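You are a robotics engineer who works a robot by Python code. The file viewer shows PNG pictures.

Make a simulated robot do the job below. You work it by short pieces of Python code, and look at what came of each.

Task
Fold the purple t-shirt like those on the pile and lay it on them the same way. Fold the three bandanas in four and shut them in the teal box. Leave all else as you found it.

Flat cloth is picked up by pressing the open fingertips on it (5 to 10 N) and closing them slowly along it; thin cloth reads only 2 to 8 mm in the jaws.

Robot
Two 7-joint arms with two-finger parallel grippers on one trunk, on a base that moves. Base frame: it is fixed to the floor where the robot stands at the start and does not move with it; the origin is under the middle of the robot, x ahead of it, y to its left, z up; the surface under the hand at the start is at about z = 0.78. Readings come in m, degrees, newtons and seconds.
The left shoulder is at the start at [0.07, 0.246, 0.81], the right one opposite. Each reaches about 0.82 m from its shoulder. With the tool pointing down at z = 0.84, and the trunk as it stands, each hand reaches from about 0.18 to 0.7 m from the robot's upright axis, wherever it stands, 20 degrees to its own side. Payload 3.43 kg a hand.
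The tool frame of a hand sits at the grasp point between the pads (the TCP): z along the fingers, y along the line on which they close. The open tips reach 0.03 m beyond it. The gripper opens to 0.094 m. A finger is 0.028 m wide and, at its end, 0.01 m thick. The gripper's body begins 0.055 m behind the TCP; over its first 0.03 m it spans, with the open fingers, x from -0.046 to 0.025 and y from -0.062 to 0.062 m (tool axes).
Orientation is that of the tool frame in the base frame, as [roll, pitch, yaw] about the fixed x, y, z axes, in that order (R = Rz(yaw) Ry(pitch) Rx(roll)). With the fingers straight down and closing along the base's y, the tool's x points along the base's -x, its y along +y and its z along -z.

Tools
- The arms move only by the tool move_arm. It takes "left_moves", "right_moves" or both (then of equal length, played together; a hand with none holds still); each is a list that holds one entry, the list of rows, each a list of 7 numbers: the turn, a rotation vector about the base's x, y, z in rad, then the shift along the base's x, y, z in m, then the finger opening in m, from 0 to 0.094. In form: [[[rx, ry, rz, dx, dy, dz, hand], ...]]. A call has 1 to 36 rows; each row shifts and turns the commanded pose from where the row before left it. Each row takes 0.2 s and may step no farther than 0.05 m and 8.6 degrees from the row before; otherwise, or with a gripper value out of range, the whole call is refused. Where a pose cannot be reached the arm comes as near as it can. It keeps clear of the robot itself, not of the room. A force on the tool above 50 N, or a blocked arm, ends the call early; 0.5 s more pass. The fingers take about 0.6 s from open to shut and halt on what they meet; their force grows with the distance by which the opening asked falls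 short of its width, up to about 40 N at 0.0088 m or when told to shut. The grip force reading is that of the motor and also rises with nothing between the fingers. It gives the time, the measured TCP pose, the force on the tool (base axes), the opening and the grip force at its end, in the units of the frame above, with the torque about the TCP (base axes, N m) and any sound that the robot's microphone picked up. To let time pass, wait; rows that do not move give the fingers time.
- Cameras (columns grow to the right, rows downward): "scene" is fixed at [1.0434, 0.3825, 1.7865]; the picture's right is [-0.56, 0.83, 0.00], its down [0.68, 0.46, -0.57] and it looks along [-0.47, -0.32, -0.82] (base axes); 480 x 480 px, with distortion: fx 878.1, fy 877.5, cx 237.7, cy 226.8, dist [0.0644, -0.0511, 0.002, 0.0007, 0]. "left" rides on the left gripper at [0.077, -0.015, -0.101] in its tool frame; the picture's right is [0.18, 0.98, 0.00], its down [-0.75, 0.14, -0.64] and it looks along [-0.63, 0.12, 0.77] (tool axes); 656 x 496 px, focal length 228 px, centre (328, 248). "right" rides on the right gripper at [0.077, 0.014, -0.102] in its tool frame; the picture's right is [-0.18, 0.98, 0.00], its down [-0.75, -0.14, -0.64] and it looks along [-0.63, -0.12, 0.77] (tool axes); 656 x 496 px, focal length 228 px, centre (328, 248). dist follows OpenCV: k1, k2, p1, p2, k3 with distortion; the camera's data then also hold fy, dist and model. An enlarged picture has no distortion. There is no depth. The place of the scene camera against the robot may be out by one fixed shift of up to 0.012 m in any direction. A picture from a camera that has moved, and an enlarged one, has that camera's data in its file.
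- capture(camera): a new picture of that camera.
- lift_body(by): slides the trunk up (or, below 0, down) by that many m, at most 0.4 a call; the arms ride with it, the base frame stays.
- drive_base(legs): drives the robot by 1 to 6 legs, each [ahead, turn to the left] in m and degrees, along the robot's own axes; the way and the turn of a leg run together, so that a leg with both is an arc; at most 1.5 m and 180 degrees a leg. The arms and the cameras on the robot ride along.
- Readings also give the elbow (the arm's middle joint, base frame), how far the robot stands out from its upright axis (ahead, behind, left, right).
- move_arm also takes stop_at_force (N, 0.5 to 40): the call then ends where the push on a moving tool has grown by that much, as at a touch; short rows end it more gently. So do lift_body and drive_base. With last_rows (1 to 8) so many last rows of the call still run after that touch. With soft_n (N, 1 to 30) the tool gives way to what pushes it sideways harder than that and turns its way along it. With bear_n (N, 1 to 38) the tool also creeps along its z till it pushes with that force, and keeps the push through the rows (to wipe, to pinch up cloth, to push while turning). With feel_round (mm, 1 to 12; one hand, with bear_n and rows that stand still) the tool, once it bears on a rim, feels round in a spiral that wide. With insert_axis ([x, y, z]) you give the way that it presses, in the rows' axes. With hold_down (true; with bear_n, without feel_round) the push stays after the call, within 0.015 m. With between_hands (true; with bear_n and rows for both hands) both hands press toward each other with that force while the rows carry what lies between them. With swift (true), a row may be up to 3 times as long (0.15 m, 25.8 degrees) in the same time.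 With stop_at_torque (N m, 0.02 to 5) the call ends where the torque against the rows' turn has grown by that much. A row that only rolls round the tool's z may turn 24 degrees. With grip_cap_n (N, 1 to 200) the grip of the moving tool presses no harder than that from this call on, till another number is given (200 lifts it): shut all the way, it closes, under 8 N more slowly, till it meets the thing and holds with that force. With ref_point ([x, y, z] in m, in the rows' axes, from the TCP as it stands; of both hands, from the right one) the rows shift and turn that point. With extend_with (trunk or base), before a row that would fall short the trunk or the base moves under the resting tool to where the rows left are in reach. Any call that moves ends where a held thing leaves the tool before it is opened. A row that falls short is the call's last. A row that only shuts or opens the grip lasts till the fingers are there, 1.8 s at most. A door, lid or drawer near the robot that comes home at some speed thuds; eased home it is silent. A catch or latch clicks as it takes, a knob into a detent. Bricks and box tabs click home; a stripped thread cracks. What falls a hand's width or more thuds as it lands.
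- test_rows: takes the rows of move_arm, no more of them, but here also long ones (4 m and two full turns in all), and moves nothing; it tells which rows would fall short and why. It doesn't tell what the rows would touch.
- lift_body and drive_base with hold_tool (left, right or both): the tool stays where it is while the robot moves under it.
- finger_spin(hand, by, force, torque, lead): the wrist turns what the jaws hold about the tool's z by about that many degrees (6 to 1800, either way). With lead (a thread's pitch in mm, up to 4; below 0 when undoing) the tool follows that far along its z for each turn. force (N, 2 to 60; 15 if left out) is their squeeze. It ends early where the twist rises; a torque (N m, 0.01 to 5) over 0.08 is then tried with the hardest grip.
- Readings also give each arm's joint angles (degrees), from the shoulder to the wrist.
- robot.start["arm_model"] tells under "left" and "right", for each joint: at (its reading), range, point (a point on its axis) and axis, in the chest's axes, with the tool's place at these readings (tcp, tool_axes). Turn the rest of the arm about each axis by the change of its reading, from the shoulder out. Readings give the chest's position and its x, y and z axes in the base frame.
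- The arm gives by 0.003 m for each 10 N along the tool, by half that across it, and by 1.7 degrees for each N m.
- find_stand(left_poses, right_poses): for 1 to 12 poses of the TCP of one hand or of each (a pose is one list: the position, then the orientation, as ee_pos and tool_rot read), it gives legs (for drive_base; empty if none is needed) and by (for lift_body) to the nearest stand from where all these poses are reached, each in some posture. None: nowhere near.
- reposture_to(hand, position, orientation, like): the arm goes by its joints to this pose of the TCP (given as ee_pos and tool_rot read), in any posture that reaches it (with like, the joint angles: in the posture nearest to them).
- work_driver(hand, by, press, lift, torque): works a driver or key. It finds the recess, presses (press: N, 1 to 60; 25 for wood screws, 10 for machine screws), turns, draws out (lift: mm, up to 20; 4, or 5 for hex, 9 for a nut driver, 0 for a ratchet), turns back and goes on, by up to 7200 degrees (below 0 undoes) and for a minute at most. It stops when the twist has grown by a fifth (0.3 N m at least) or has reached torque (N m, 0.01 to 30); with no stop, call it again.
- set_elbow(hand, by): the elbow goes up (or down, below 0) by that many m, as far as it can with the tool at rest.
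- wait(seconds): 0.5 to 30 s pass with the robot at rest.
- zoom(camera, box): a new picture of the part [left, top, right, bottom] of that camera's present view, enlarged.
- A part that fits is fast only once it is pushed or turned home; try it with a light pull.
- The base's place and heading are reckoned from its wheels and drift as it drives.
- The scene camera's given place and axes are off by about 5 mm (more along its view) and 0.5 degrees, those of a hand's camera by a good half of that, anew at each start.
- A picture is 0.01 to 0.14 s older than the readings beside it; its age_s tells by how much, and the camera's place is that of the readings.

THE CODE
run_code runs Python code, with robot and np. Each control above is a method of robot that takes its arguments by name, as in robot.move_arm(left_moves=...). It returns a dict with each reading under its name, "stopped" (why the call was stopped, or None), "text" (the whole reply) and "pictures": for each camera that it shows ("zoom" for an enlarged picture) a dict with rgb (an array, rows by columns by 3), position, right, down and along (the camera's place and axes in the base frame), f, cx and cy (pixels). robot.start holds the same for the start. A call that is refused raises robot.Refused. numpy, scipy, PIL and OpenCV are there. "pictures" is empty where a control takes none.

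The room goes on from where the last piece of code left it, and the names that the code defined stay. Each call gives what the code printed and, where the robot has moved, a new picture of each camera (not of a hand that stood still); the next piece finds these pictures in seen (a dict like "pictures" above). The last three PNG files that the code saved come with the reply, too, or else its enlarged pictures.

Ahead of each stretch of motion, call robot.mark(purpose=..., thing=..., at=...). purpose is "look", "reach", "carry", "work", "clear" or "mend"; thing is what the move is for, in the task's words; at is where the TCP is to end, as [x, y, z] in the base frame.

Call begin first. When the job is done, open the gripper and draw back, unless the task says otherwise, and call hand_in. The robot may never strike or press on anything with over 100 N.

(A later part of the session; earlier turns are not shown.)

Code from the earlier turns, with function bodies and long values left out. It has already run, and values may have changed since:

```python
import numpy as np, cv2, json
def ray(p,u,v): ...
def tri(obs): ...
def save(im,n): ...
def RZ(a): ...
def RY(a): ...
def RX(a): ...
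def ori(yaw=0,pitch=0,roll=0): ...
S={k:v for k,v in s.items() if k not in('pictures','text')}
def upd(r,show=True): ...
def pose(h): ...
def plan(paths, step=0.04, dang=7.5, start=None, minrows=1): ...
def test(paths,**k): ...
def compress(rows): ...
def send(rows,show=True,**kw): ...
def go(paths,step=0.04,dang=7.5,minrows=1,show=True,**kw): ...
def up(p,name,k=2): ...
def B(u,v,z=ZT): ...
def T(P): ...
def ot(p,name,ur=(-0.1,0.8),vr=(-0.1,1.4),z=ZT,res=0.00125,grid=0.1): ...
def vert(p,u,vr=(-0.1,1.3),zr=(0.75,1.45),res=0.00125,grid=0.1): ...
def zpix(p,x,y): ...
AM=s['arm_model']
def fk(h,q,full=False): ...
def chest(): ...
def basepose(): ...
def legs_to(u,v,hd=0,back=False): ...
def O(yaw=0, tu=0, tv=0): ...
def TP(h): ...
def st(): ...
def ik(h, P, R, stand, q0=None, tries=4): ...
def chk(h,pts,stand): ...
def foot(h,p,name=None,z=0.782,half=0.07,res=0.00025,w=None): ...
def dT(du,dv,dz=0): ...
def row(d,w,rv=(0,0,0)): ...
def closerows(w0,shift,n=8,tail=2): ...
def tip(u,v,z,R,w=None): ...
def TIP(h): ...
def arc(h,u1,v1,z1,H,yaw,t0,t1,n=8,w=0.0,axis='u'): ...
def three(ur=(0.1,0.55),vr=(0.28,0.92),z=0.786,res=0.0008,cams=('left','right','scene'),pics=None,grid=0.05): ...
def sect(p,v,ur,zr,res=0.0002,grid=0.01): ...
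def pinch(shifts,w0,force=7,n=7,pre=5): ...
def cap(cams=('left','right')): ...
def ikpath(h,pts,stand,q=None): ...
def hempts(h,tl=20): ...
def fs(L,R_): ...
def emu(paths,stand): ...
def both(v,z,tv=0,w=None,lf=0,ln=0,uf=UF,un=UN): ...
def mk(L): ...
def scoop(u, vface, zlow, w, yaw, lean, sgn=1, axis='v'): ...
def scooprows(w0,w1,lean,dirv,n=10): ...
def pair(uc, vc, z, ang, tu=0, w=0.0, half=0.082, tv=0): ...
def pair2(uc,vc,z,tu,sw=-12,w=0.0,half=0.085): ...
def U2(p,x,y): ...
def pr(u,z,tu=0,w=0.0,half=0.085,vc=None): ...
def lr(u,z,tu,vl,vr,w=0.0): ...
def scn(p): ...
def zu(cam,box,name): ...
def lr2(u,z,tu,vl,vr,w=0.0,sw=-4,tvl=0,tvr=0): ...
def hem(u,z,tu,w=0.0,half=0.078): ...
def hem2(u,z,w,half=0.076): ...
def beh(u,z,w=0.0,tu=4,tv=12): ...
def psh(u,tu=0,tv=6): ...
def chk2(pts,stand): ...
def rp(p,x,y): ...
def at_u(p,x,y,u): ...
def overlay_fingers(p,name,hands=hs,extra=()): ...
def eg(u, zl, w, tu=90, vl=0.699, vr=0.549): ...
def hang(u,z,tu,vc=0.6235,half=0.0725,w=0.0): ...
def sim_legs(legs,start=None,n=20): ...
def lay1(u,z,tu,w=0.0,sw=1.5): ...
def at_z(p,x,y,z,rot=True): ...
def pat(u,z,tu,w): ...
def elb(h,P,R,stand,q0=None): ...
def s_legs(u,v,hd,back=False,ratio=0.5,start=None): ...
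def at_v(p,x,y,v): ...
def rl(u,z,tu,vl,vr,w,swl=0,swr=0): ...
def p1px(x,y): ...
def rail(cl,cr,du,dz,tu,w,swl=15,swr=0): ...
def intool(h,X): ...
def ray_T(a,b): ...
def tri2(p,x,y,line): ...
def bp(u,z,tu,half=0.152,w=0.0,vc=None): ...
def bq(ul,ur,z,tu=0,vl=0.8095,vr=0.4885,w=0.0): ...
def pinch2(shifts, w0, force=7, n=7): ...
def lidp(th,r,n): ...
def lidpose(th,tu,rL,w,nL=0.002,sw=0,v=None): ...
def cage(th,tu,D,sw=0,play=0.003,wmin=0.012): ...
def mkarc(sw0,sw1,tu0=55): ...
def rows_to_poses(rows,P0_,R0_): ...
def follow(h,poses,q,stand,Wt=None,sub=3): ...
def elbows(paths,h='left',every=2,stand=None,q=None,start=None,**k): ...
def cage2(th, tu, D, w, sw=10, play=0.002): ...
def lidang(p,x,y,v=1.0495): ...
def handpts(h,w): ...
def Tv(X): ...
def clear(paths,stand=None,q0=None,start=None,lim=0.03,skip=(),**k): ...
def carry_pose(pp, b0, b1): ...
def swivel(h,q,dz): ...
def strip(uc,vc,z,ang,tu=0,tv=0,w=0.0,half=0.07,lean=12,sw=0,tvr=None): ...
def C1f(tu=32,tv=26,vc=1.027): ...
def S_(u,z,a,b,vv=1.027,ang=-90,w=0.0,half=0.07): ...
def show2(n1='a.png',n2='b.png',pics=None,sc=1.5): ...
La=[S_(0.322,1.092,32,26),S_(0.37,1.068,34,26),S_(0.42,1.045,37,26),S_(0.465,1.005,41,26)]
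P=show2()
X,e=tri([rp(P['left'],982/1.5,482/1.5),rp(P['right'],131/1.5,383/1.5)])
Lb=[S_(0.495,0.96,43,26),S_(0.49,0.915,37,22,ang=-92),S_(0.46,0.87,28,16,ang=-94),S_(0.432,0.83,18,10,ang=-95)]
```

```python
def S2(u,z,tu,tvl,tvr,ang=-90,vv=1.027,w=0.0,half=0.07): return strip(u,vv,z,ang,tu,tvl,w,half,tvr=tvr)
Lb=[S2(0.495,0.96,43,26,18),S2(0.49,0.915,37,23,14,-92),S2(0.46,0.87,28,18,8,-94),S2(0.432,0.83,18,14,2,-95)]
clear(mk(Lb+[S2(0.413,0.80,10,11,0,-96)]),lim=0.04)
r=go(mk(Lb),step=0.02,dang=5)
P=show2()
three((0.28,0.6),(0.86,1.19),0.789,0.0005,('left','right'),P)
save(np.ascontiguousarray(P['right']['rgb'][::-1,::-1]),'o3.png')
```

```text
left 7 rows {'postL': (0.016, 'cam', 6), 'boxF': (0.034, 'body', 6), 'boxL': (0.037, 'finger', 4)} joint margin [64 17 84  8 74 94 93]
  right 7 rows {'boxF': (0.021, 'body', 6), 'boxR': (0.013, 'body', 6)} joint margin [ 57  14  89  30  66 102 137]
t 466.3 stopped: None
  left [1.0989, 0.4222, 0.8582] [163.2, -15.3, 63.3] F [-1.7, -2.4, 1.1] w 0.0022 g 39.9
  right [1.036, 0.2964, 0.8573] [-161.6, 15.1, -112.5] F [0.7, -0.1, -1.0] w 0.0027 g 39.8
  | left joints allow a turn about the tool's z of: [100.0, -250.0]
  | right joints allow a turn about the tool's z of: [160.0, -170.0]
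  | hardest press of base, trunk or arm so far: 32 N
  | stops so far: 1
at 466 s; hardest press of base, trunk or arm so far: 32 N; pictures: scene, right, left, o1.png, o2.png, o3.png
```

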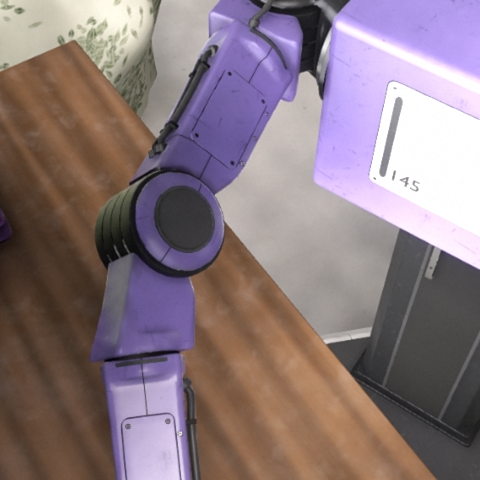

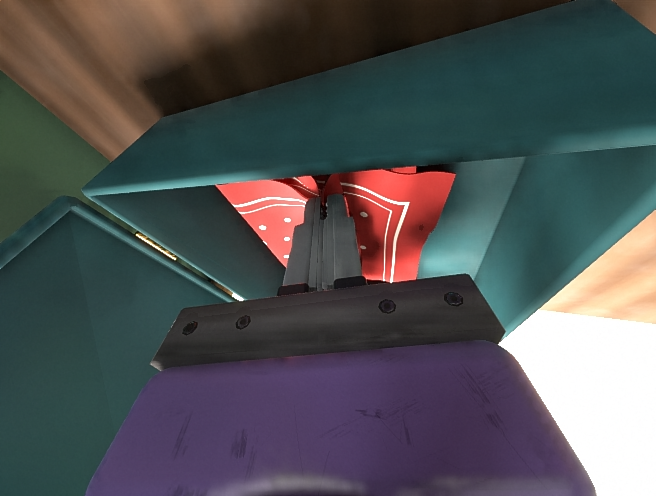

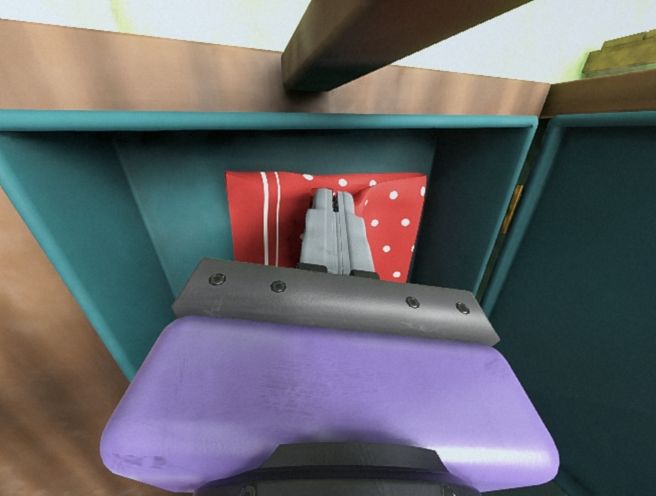

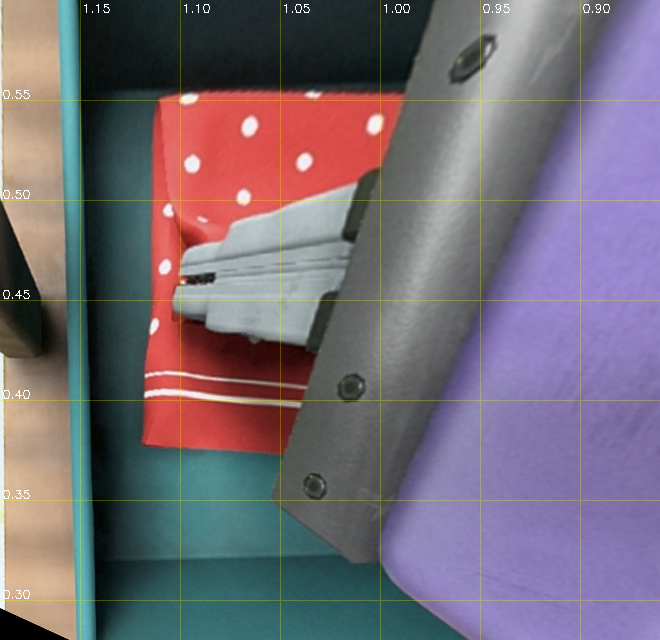

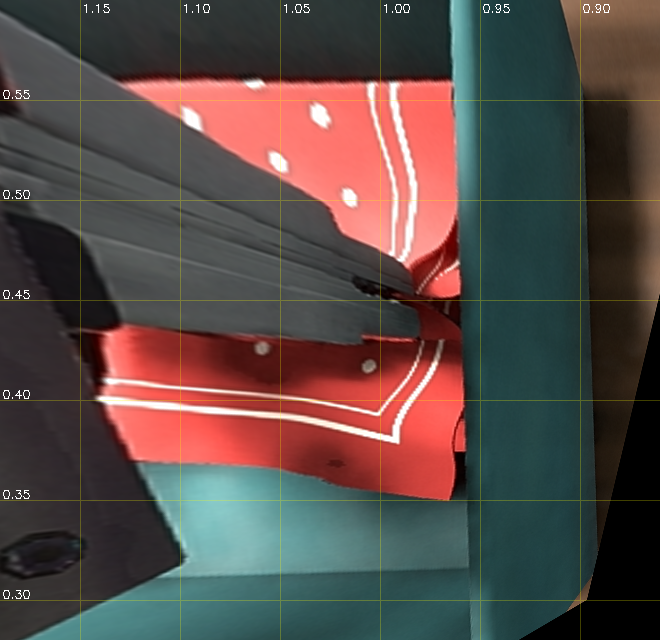

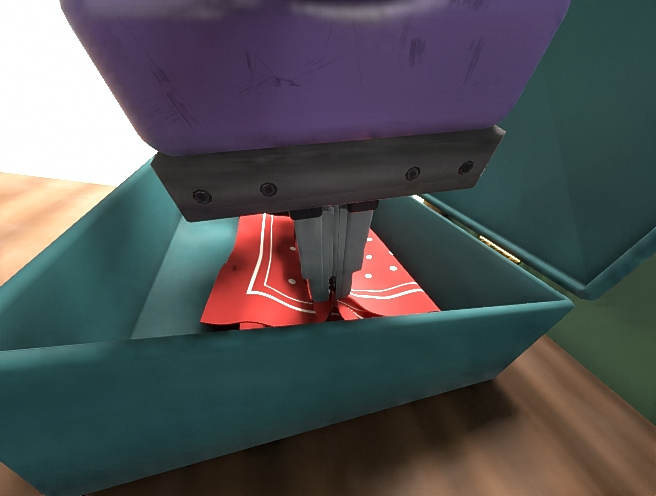

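```python
Lc=[S2(0.418,0.805,10,11,0,-93),S2(0.416,0.803,10,11,0,-93,w=0.0)]
Ld=[S2(0.409,0.806,10,11,0,-93,w=0.025),S2(0.405,0.815,10,11,0,-93,w=0.04),S2(0.405,0.86,14,15,4,-92,w=0.04)]
clear(mk(Lc+Ld),lim=0.04,step=0.01)
r=go(mk(Lc),step=0.012,dang=5,show=False)
robot.mark(purpose='clear',thing='red bandana',at=[float(x) for x in Ld[-1][0][0]])
r=go(mk(Ld[:2]),step=0.004,dang=5,show=False)
r=go(mk(Ld[2:]),step=0.02,dang=5)
P=cap()
three((0.28,0.6),(0.86,1.19),0.792,0.0005,('left','right'),P)
save(np.ascontiguousarray(P['right']['rgb'][::-1,::-1]),'o3.png')
```

```text
left 10 rows {'postL': (0.018, 'cam', 1), 'boxF': (0.03, 'body', 4), 'boxL': (0.035, 'finger', 4)} joint margin [ 76  19  85  12 102  89  95]
  right 10 rows {'boxF': (0.026, 'body', 3), 'boxR': (0.013, 'body', 2)} joint margin [ 74  12  88  24 106  99 160]
t 471.3 stopped: None
  left [1.0715, 0.4324, 0.8884] [166.5, -15.4, 66.5] F [-0.4, -0.7, -0.1] w 0.0405 g 0.0
  right [1.0151, 0.3031, 0.8887] [-165.9, 16.1, -110.9] F [-0.2, -1.3, -2.7] w 0.0402 g 0.1
  | left joints allow a turn about the tool's z of: [110.0, -240.0]
  | right joints allow a turn about the tool's z of: [160.0, -170.0]
  | hardest press of base, trunk or arm so far: 32 N
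  | stops so far: 1
at 471 s; hardest press of base, trunk or arm so far: 32 N; pictures: scene, right, left, o1.png, o2.png, o3.png
```

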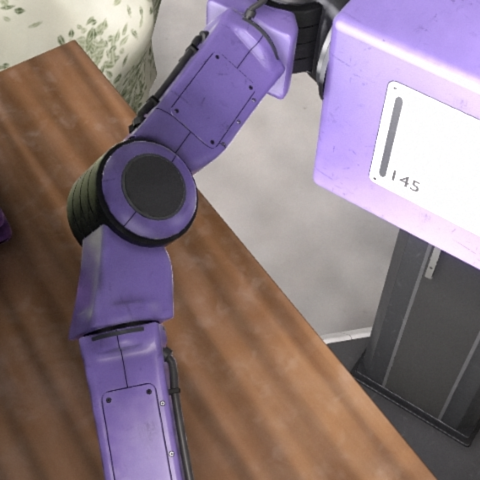

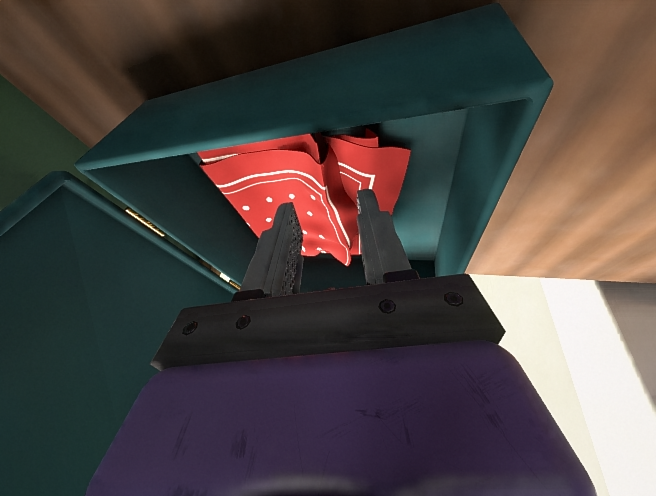

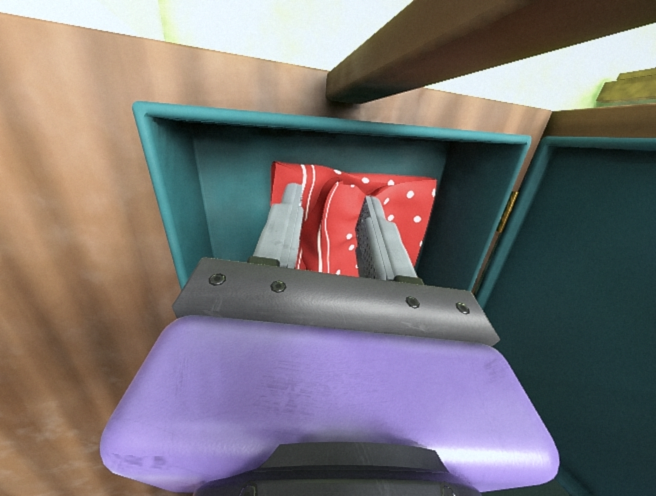

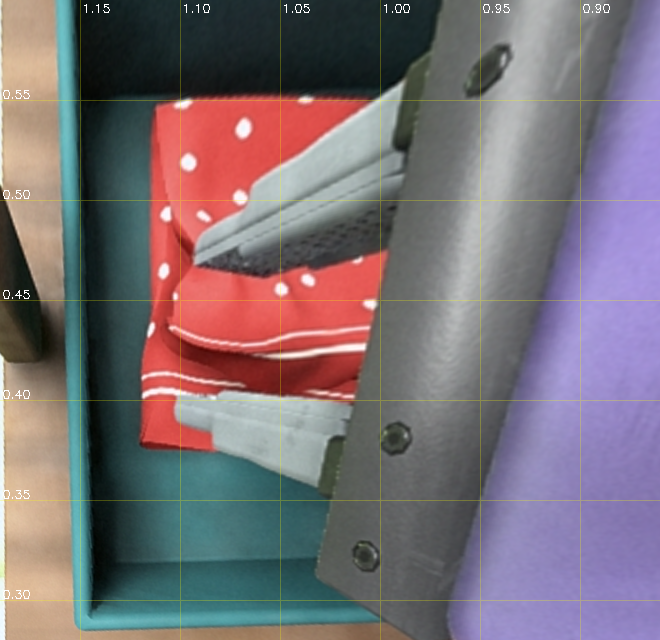

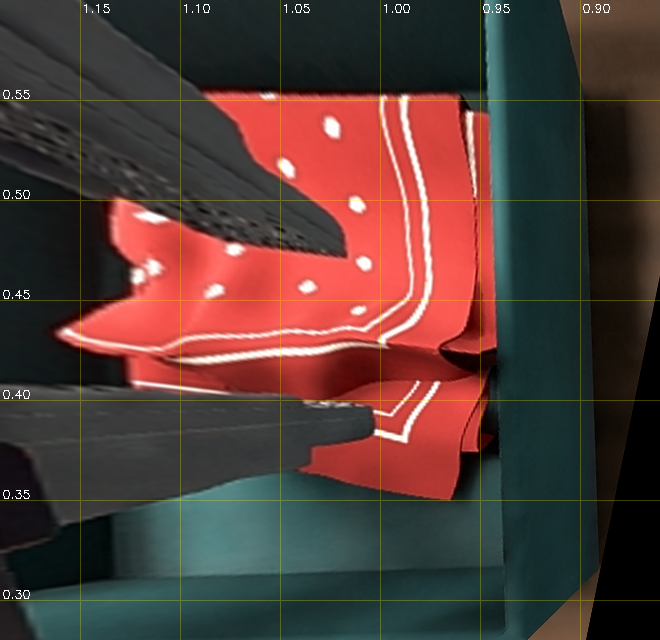

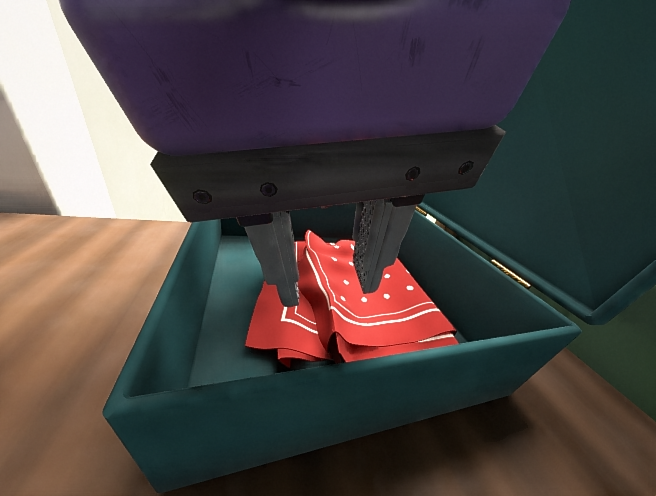

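```python
z1=zu('right',(230,215,470,395),'a.png'); z2=zu('left',(215,205,405,348),'b.png')
```

```text
at 471 s; hardest press of base, trunk or arm so far: 32 N; pictures: a.png, b.png
```

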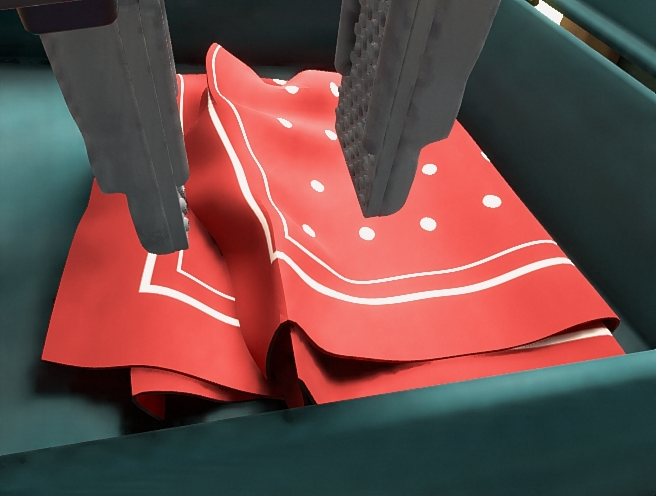

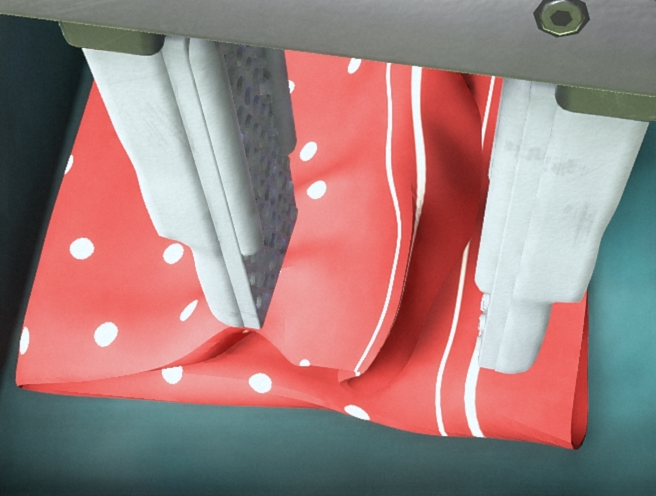

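```python
import time
X,e=tri([rp(z1,215,45),rp(z2,345,378)]); print('apex',T(X),e)
for nm,(x,y) in dict(ridgeR=(288,322),lineCorner=(272,257),Acorner=(43,360),Bloop=(133,385),Bbot=(160,418),creaseR=(618,322),hemfoot=(275,400)).items():
    print(nm,[np.round(at_v(z1,x,y,v),3).tolist() for v in (0.93,0.945,0.96,0.975)])
for a,b in [((366,234),None)]:
    pass
print(TIP('left'),TIP('right'))
```

```text
apex [0.4252 1.1108 0.8194] [0.004730194243859549, 0.00473019424385974]
ridgeR [[0.403, 0.93, 0.847], [0.411, 0.945, 0.827], [0.419, 0.96, 0.807], [0.428, 0.975, 0.786]]
lineCorner [[0.395, 0.93, 0.868], [0.402, 0.945, 0.851], [0.409, 0.96, 0.835], [0.416, 0.975, 0.818]]
Acorner [[0.352, 0.93, 0.842], [0.352, 0.945, 0.82], [0.351, 0.96, 0.799], [0.35, 0.975, 0.778]]
Bloop [[0.371, 0.93, 0.83], [0.373, 0.945, 0.807], [0.376, 0.96, 0.783], [0.378, 0.975, 0.76]]
Bbot [[0.378, 0.93, 0.816], [0.382, 0.945, 0.79], [0.385, 0.96, 0.764], [0.389, 0.975, 0.738]]
creaseR [[0.5, 0.93, 0.835], [0.527, 0.945, 0.813], [0.553, 0.96, 0.79], [0.579, 0.975, 0.768]]
hemfoot [[0.406, 0.93, 0.818], [0.414, 0.945, 0.792], [0.423, 0.96, 0.766], [0.432, 0.975, 0.74]]
[0.4072 1.0972 0.8603] [0.4025 0.9569 0.8607]
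at 471 s; hardest press of base, trunk or arm so far: 32 N; pictures: none, as the robot has not moved
```

```python
def S3(ul,ur,zl,zr,tu,tvl,tvr,w=0.0,vl=1.097,vr=0.957,ang=-90):
    a=S2(0,0,tu,tvl,tvr,ang)
    return tip(ul,vl,zl,a[0][1],w),tip(ur,vr,zr,a[1][1],w)
Le=[S3(0.422,0.412,0.835,0.84,8,12,1,0.034,ang=-93),S3(0.424,0.413,0.805,0.811,6,11,0,0.032,ang=-93)]
clear(mk(Le),lim=0.04,step=0.01)
robot.mark(purpose='mend',thing='red bandana',at=[float(x) for x in Le[-1][0][0]])
r=go(mk(Le),step=0.012,dang=5)
z1=zu('right',(230,215,470,395),'a.png'); z2=zu('left',(215,205,455,385),'b.png')
```

```text
left 7 rows {'postL': (0.008, 'cam', 6), 'boxL': (0.035, 'finger', 0)} joint margin [ 81  17  81   8 102  84  98]
  right 7 rows {'boxR': (0.02, 'finger', 6)} joint margin [ 76   6  82  10 108  91 154]
t 472.3 stopped: None
  left [1.0811, 0.4281, 0.8762] [169.8, -13.7, 65.6] F [-0.7, -0.9, 0.0] w 0.0365 g 0.0
  right [1.0236, 0.301, 0.8763] [-169.5, 14.3, -112.3] F [-1.3, -1.2, -0.9] w 0.0362 g 0.0
  | left hand out of reach, approached as far as the arm can: row 2 (row 2: the arm is stretched; short by 0.004 m and 1.0 degrees)
  | left joints allow a turn about the tool's z of: [100.0, -240.0]
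  | right joints allow a turn about the tool's z of: [160.0, -170.0]
  | hardest press of base, trunk or arm so far: 32 N
  | stops so far: 1
at 472 s; hardest press of base, trunk or arm so far: 32 N; pictures: scene, right, left, a.png, b.png
```

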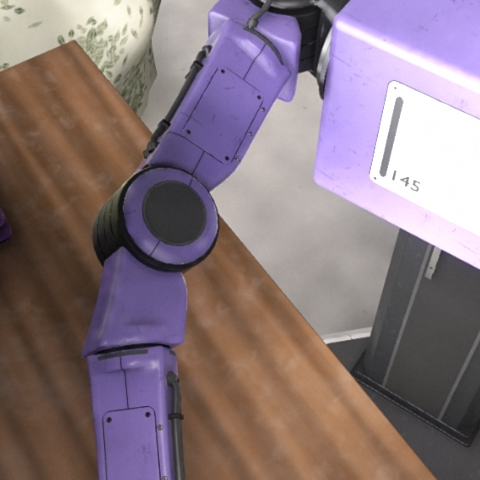

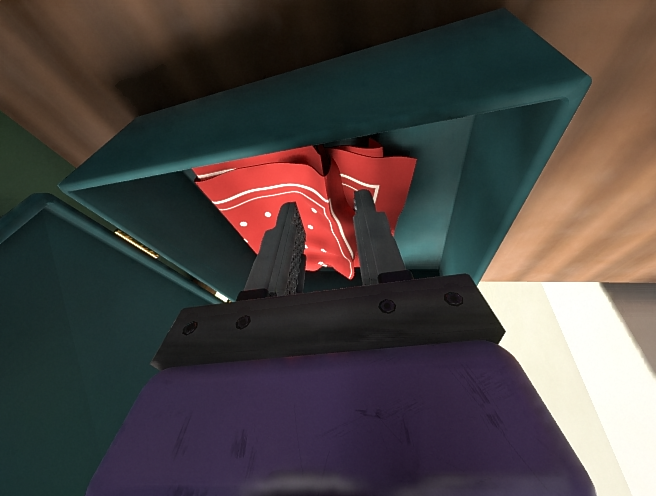

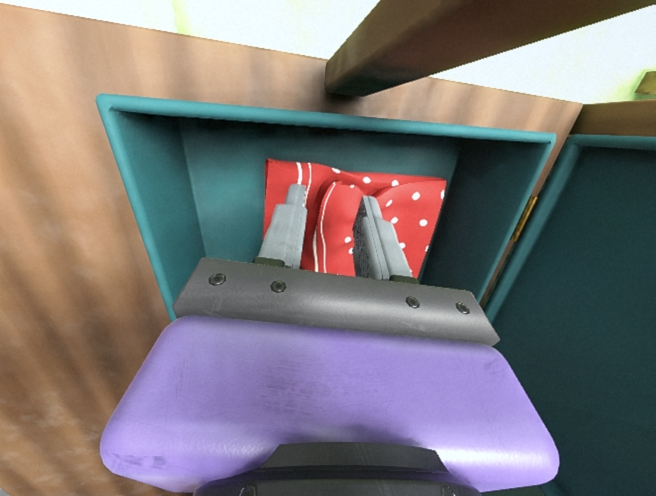

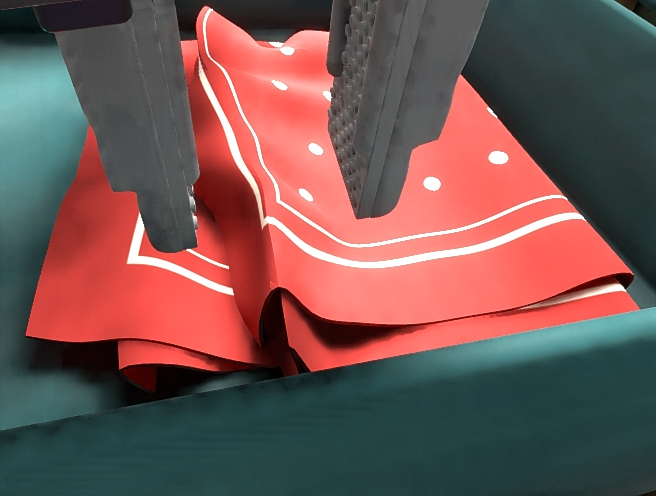

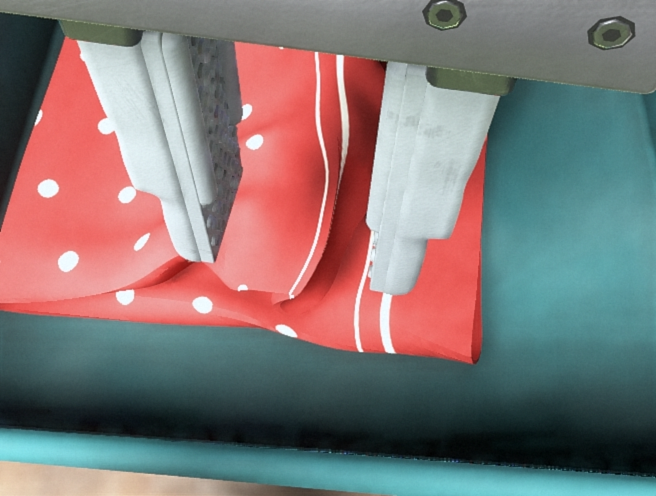

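```python
st()
Le=[S3(0.422,0.413,0.83,0.835,13,12,1,0.033,ang=-92),S3(0.424,0.414,0.805,0.811,13,11,0,0.032,ang=-92)]
clear(mk(Le),lim=0.04,step=0.01)
r=test(mk(Le),step=0.012)
if 'every row' in r['text']:
    r=go(mk(Le),step=0.012,dang=5)
    z1=zu('right',(230,215,470,395),'a.png'); z2=zu('left',(215,205,455,385),'b.png')
    print(TIP('left'),TIP('right'))
```

```text
left T [0.4105 1.0893 0.8762] q [85.5, -0.6, 62.7, 22.4, -58.6, -76.9, -68.0] elbow [0.0478 1.0161 1.128 ]
  right T [0.404  0.9499 0.8763] q [90.6, -4.6, 60.1, 41.1, -52.9, -63.3, -6.1] elbow [0.2001 0.63   1.153 ]
  left 5 rows {'postL': (0.024, 'cam', 4), 'boxF': (0.036, 'body', 4), 'boxL': (0.036, 'finger', 4)} joint margin [ 85  18  83  10 105  89  97]
  right 5 rows {'boxF': (0.031, 'body', 4), 'boxR': (0.015, 'body', 4)} joint margin [ 79  14  88  33 108 102 164]
left hand would fall short: row 3 (row 3: the arm is stretched; short by 0.011 m and 0.0 degrees; the last pose is in reach with the trunk moved by -0.05 m; with extend_with the robot looks for a place from which the rows are in reach)
at 472 s; hardest press of base, trunk or arm so far: 32 N; pictures: scene
```

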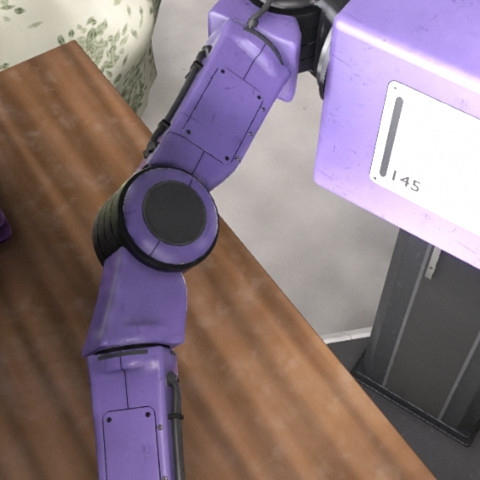

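```python
bpz=(*basepose(),S['chest position'][2]); print(bpz)
A=[S3(0.423,0.413,0.848,0.854,12,11,0,0.032,ang=-92)]
r=test(mk(A),step=0.012)
q=clear(mk(A),lim=0.04,step=0.01)
G=S3(0.423,0.413,0.805,0.811,12,11,0,0.0,ang=-92)
Up=[S2(0.42,0.87,22,16,6,-91),S2(0.40,0.97,31,24,16),S2(0.36,1.06,32,26,18),S2(0.315,1.125,30,26,18)]
clear(mk(Up),stand=(*bpz[:3],bpz[3]-0.043),q0=q,start={'left':G[0],'right':G[1]},lim=0.045,step=0.02)
print(S['text'][-900:] if 'text' in S else S.keys())
```

```text
(np.float64(-0.2026), np.float64(0.6822), np.float64(21.668685313568297), 1.1647)
every row is in reach
  left 1 rows {'postL': (0.023, 'cam', 0), 'boxL': (0.036, 'finger', 0)} joint margin [ 86  20  82  13 107  87  99]
  right 1 rows {'boxR': (0.029, 'finger', 0)} joint margin [ 79  17  88  38 111  99 167]
  left 18 rows {'pillar': (0.014, 'elbow', 12), 'postL': (0.03, 'cam', 0), 'boxF': (0.039, 'body', 0), 'boxL': (0.037, 'finger', 1)} joint margin [ 32  29  86  34  84  81 109]
  right 18 rows {'boxF': (0.038, 'body', 0), 'boxR': (0.02, 'finger', 0)} joint margin [ 31  20  85  47  85 103 144]
dict_keys(['stopped', 'time_s', 'left_ee_pos', 'left_tool_rot', 'left_wrist_force', 'left_ft_torque', 'left_width', 'left_grasp_force', 'left_joint angles', 'left_elbow', 'right_ee_pos', 'right_tool_rot', 'right_wrist_force', 'right_ft_torque', 'right_width', 'right_grasp_force', 'right_joint angles', 'right_elbow', 'trunk travel left (down, up)', 'robot x, y, heading', 'stands out', 'chest position', 'chest axes', 'arm_model', "left joints allow a turn about the tool's z of", "right joints allow a turn about the tool's z of", 'left_mean force', 'right_mean force', 'stopped in row 7 (left hand)', 'the left forearm leant on something, up to 46 N', 'hardest press of base, trunk or arm so far', 'stops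 so far', 'stopped in row 8 (left hand)', 'left hand out of reach, approached as far as the arm can'])
at 472 s; hardest press of base, trunk or arm so far: 32 N; pictures: scene
```

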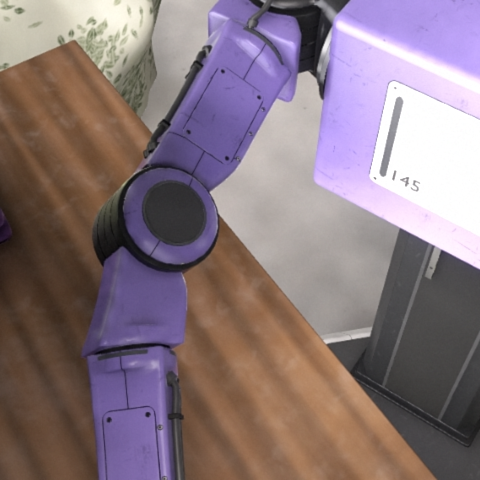

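```python
r=go(mk(A),step=0.012,dang=5,show=False)
print(TIP('left'),TIP('right'),S['chest position'])
r=robot.lift_body(by=-0.043); upd(r,True)
print(TIP('left'),TIP('right'),S['chest position'])
z1=zu('right',(230,215,470,395),'a.png'); z2=zu('left',(215,205,455,385),'b.png')
```

```text
[0.4217 1.0971 0.8471] [0.4136 0.9573 0.8539] [0.3597, 0.278, 1.1653]
t 474.8 stopped: None
  left [1.0867, 0.4281, 0.8332] [168.6, -11.8, 66.4] F [-0.6, -0.3, 1.0] w 0.0324 g 0.1
  right [1.027, 0.3004, 0.8402] [-168.0, 12.2, -111.1] F [-0.4, -0.3, -1.2] w 0.0321 g 0.0
  | hardest press of base, trunk or arm so far: 32 N
  | stops so far: 1
[0.4218 1.0971 0.8044] [0.4136 0.9569 0.8115] [0.3597, 0.2781, 1.1223]
at 475 s; hardest press of base, trunk or arm so far: 32 N; pictures: scene, right, left, a.png, b.png
```

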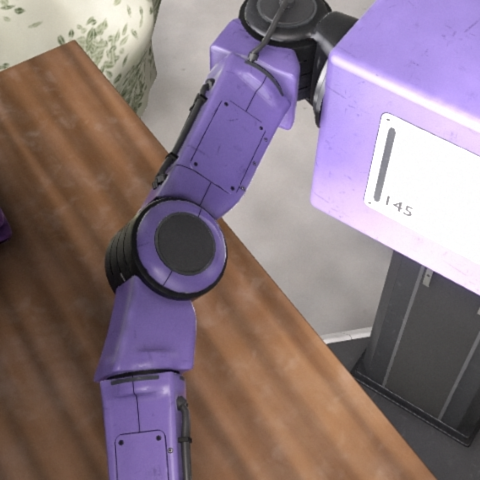

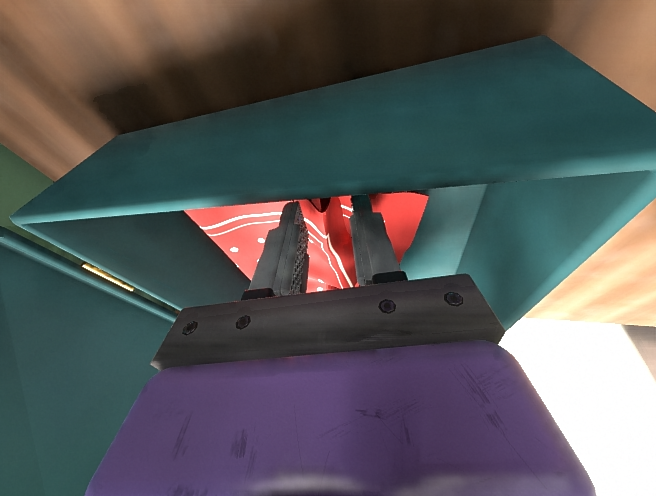

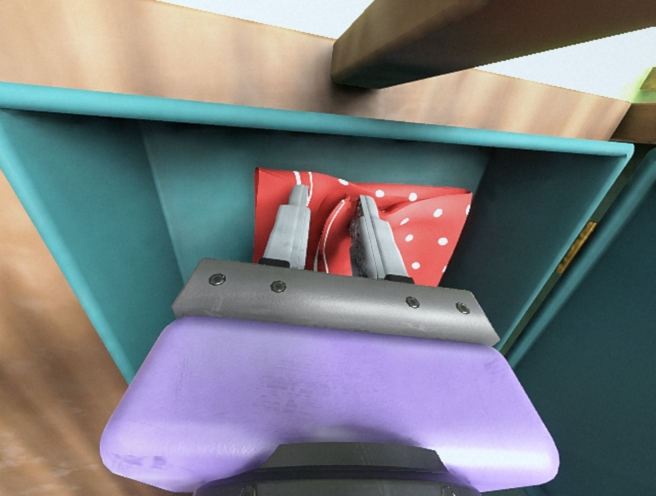

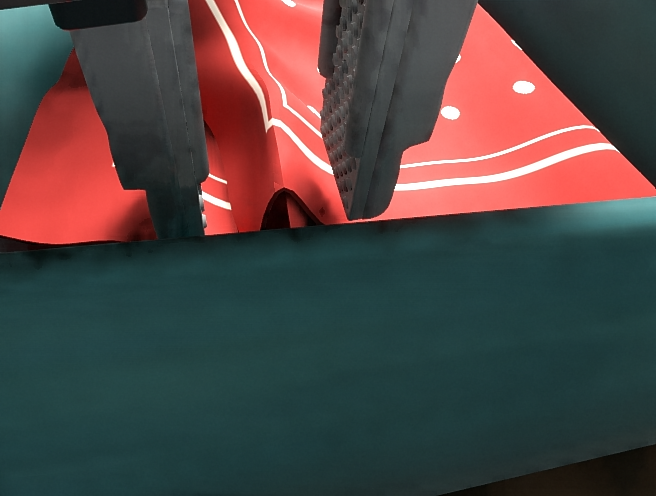

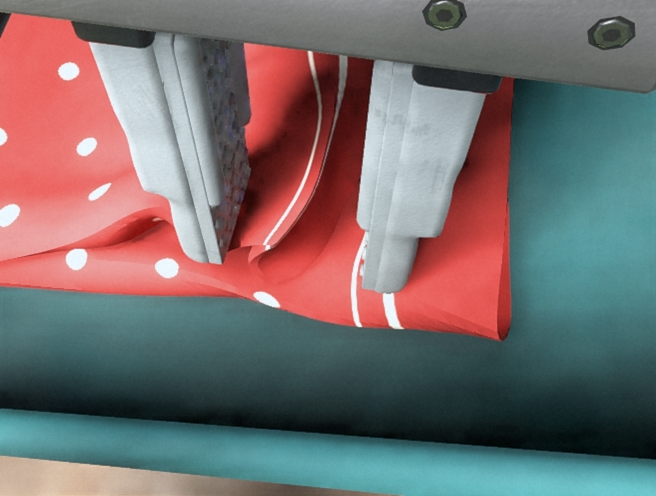

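```python
r=go(mk([S3(0.427,0.414,0.8035,0.809,12,11,0,0.0,ang=-92)]),minrows=6,show=False)
r=send({'left':[row([0,0,0],0)]*2,'right':[row([0,0,0],0)]*2},show=True)
r=robot.lift_body(by=0.043); upd(r,True)
z1=zu('right',(230,215,470,395),'a.png'); z2=zu('left',(215,205,455,385),'b.png')
```

```text
t 477.4 stopped: None
  left [1.086, 0.4273, 0.8323] [168.5, -11.1, 66.4] F [-0.1, -0.8, 0.5] w 0.0038 g 40.0
  right [1.0276, 0.3005, 0.8379] [-167.6, 11.9, -111.0] F [-0.1, -1.6, -0.9] w 0.0035 g 39.9
  | left joints allow a turn about the tool's z of: [0.0, 0.0]
  | right joints allow a turn about the tool's z of: [190.0, -170.0]
  | hardest press of base, trunk or arm so far: 32 N
  | stops so far: 1
t 478.7 stopped: None
  left [1.086, 0.4268, 0.8746] [168.5, -11.1, 66.4] F [-1.0, -1.2, -0.6] w 0.0038 g 39.6
  right [1.0278, 0.3006, 0.8801] [-167.6, 11.9, -111.0] F [-1.2, -1.0, -1.9] w 0.0035 g 40.1
  | hardest press of base, trunk or arm so far: 32 N
  | stops so far: 1
at 479 s; hardest press of base, trunk or arm so far: 32 N; pictures: scene, right, left, a.png, b.png
```

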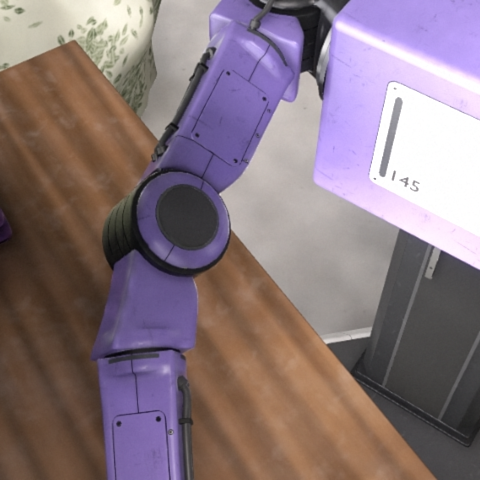

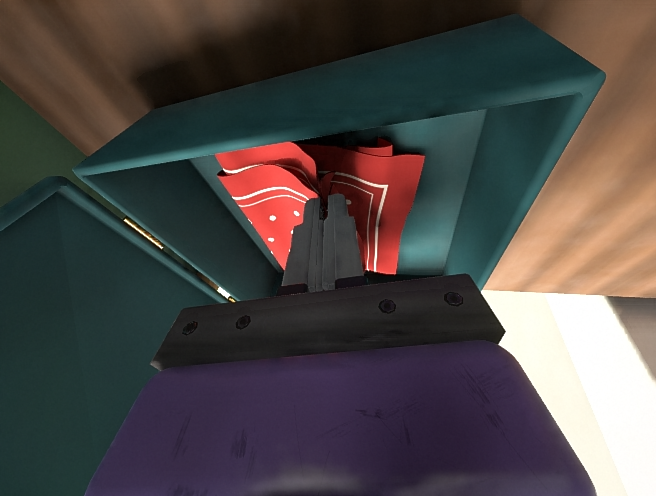

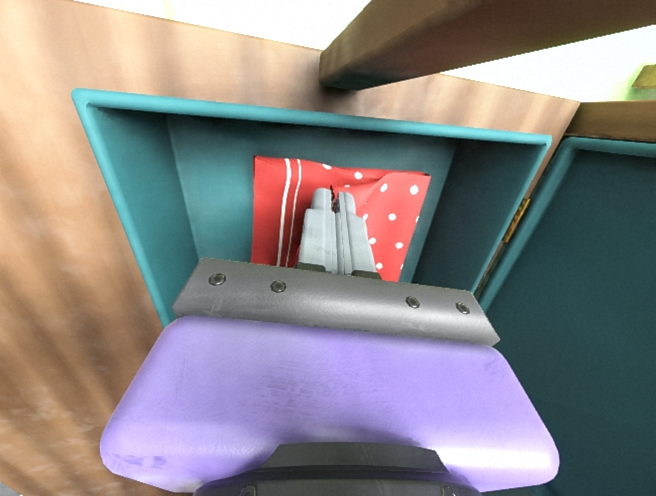

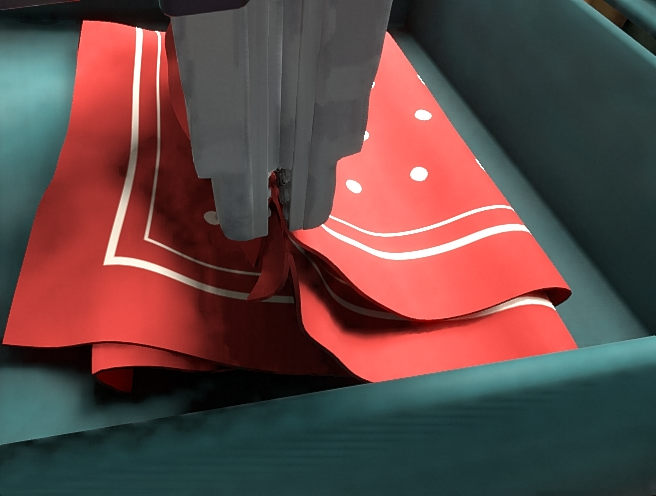

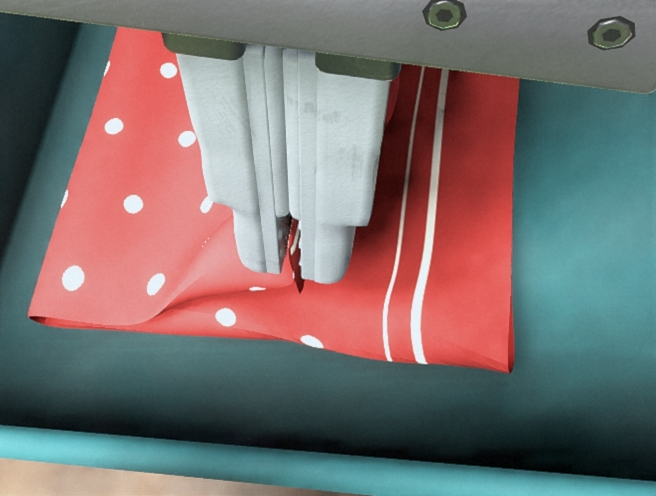

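```python
for tu in (20,26):
    Up=[S2(0.415,0.90,20,16,6,-91),S2(0.395,0.99,24,22,14),S2(0.355,1.07,tu+2,25,17),S2(0.325,1.118,tu,26,18)]
    clear(mk(Up),lim=0.045,step=0.02)
    r=test(mk(Up),step=0.03)
```

```text
left 15 rows {'postL': (0.034, 'cam', 0), 'boxL': (0.038, 'finger', 0)} joint margin [ 66 -24  59 -65  89  74  65]
  right 15 rows {'boxR': (0.034, 'finger', 0)} joint margin [ 40  20  84  47  95 104 155]
every row is in reach
  left 15 rows {'postL': (0.034, 'cam', 0), 'boxL': (0.038, 'finger', 0)} joint margin [ 67 -26  59 -71  89  80  57]
  right 15 rows {'boxR': (0.034, 'finger', 0)} joint margin [ 36  20  88  47  94 104 147]
every row is in reach
at 479 s; hardest press of base, trunk or arm so far: 32 N; pictures: scene
```

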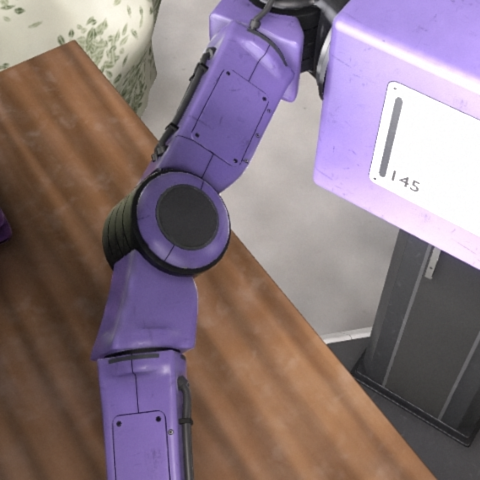

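```python
st(); print(AM['left']['range'])
ql=np.array(S['left_joint angles'],float); ql[3]=max(ql[3],30)
for tu in (20,26):
    Up=[S2(0.415,0.90,20,16,6,-91),S2(0.395,0.99,24,22,14),S2(0.355,1.07,tu+2,25,17),S2(0.325,1.118,tu,26,18)]
    q=clear(mk(Up),lim=0.045,step=0.02,q0={'left':ql,'right':S['right_joint angles']}); print(np.round(q['left']))
```

```text
left T [0.4155 1.0899 0.8746] q [80.3, -6.4, 86.7, 7.6, -76.2, -79.4, -75.1] elbow [0.0531 0.9837 1.115 ]
  right T [0.4081 0.9511 0.8801] q [90.9, -6.8, 58.7, 38.3, -52.5, -65.4, -6.5] elbow [0.1942 0.6395 1.1531]
[[-66.0, 170.0], [-23.0, 147.0], [-147.0, 147.0], [2.0, 144.0], [-164.0, 164.0], [-164.0, 164.0], [-172.0, 172.0]]
  left 15 rows {'pillar': (-0.01, 'elbow', 13), 'postL': (0.034, 'cam', 0), 'boxL': (0.038, 'finger', 0)} joint margin [ 57  32  64  36  78  55 112]
  right 15 rows {'boxR': (0.034, 'finger', 0)} joint margin [ 40  20  84  47  95 104 155]
[ 113.   32.   81.   84.  -68. -109.  -31.]
  left 15 rows {'pillar': (-0.02, 'elbow', 11), 'wall': (0.04, 'elbow', 14), 'postL': (0.034, 'cam', 0), 'boxL': (0.038, 'finger', 0)} joint margin [ 57  32  64  36  78  62 112]
  right 15 rows {'boxR': (0.034, 'finger', 0)} joint margin [ 36  20  88  47  94 104 147]
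[ 113.   37.   82.   91.  -75. -102.  -32.]
at 479 s; hardest press of base, trunk or arm so far: 32 N; pictures: none, as the robot has not moved
```

```python
U1=[S2(0.42,0.885,19,16,6,-91),S2(0.41,0.94,22,20,12)]
q=clear(mk(U1),lim=0.09,step=0.02,q0={'left':ql,'right':S['right_joint angles']}); print(np.round(q['left']))
r=go(mk(U1),step=0.025,dang=5,show=False); st()
```

```text
left 5 rows {'pillar': (0.024, 'elbow', 4), 'postL': (0.034, 'cam', 0), 'boxF': (0.066, 'body', 0), 'boxL': (0.038, 'finger', 0)} joint margin [ 77  32  64  36  77  82 113]
  right 5 rows {'blue': (0.057, 'wrist', 4), 'boxF': (0.07, 'body', 0), 'boxR': (0.033, 'finger', 0)} joint margin [ 61  21  91  48  96 106 163]
[ 93.  21.  79.  63. -87. -82. -44.]
  left T [0.3984 1.0881 0.966 ] q [98.2, 19.0, 69.0, 62.3, -80.8, -76.0, -44.7] elbow [0.007  1.1053 1.196 ]
  right T [0.3994 0.9452 0.9651] q [108.7, 6.0, 53.9, 70.2, -68.2, -45.4, 8.4] elbow [0.2148 0.5767 1.243 ]
at 481 s; hardest press of base, trunk or arm so far: 32 N; pictures: scene, right, left
```

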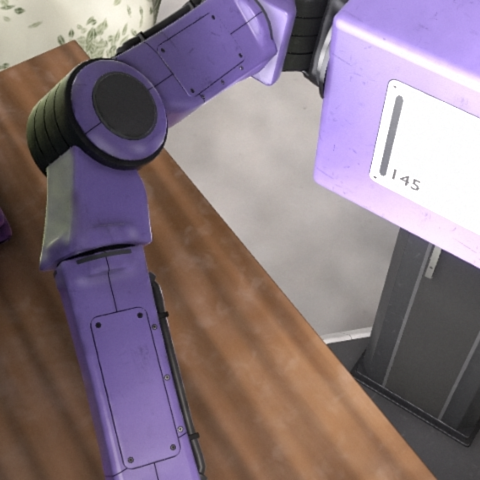

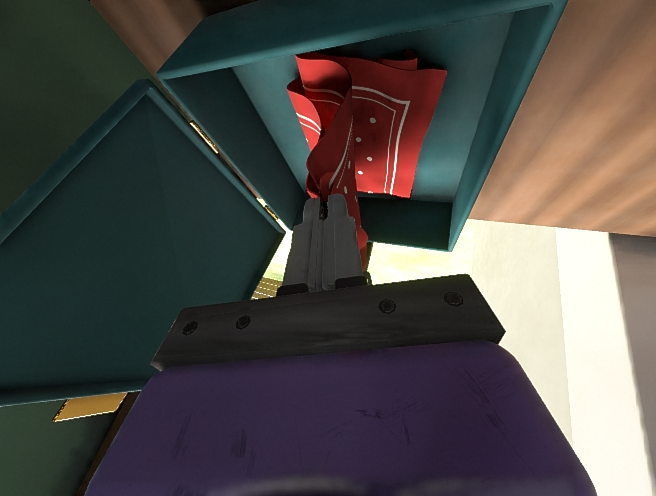

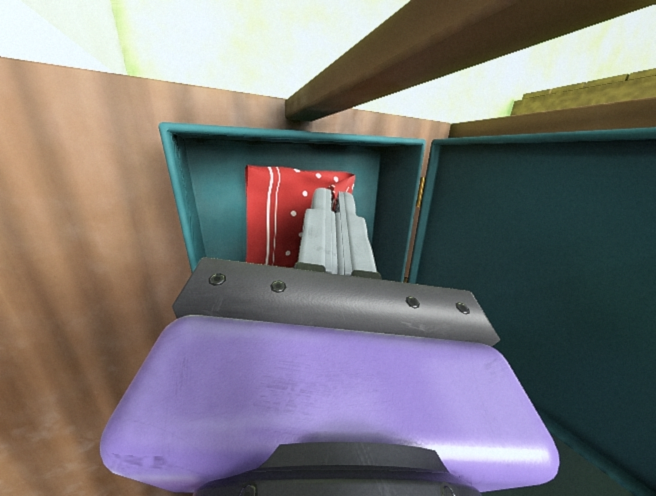

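```python
r=robot.set_elbow(hand='left',by=0.06); upd(r,False); st()
U2=[S2(0.39,1.0,24,23,15),S2(0.355,1.07,23,25,17),S2(0.328,1.118,22,26,18)]
q=clear(mk(U2),lim=0.05,step=0.02); print(np.round(q['left']))
r=test(mk(U2),step=0.025)
```

```text
left T [0.3989 1.0879 0.9661] q [110.7, 10.7, 43.3, 62.0, -62.3, -60.4, -49.9] elbow [0.0162 1.0713 1.247 ]
  right T [0.3991 0.9453 0.9653] q [108.7, 6.0, 53.9, 70.2, -68.1, -45.5, 8.4] elbow [0.2148 0.5767 1.242 ]
  left 10 rows {'pillar': (0.049, 'elbow', 6)} joint margin [ 31  35 104  58 100  88 124]
  right 10 rows {} joint margin [ 39  30  85  56  94 109 153]
[139.  21.  43.  86. -54. -76. -44.]
every row is in reach
at 483 s; hardest press of base, trunk or arm so far: 32 N; pictures: scene
```

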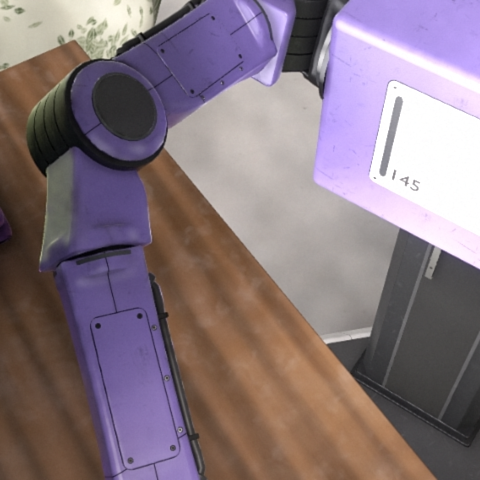

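```python
r=go(mk(U2),step=0.025,dang=5); st()
z1=zu('right',(130,316,370,496),'a.png'); z2=zu('left',(300,205,470,335),'b.png')
```

```text
t 485.3 stopped: None
  left [0.9926, 0.4585, 1.1431] [157.8, -25.9, 68.1] F [-0.2, -2.0, 0.6] w 0.0035 g 40.2
  right [0.9401, 0.326, 1.142] [-155.8, 28.7, -106.5] F [-0.4, -1.3, -4.0] w 0.0032 g 40.0
  | left joints allow a turn about the tool's z of: [140.0, -230.0]
  | right joints allow a turn about the tool's z of: [130.0, -180.0]
  | hardest press of base, trunk or arm so far: 32 N
  | stops so far: 1
  left T [0.317  1.0848 1.1431] q [139.7, 20.2, 42.2, 85.7, -53.2, -75.0, -45.3] elbow [-0.0768  1.086   1.363 ]
  right T [0.3172 0.9423 1.142 ] q [131.3, 12.5, 61.3, 87.5, -57.0, -55.2, 18.5] elbow [0.1752 0.5276 1.344 ]
at 487 s; hardest press of base, trunk or arm so far: 32 N; pictures: scene, right, left, a.png, b.png
```

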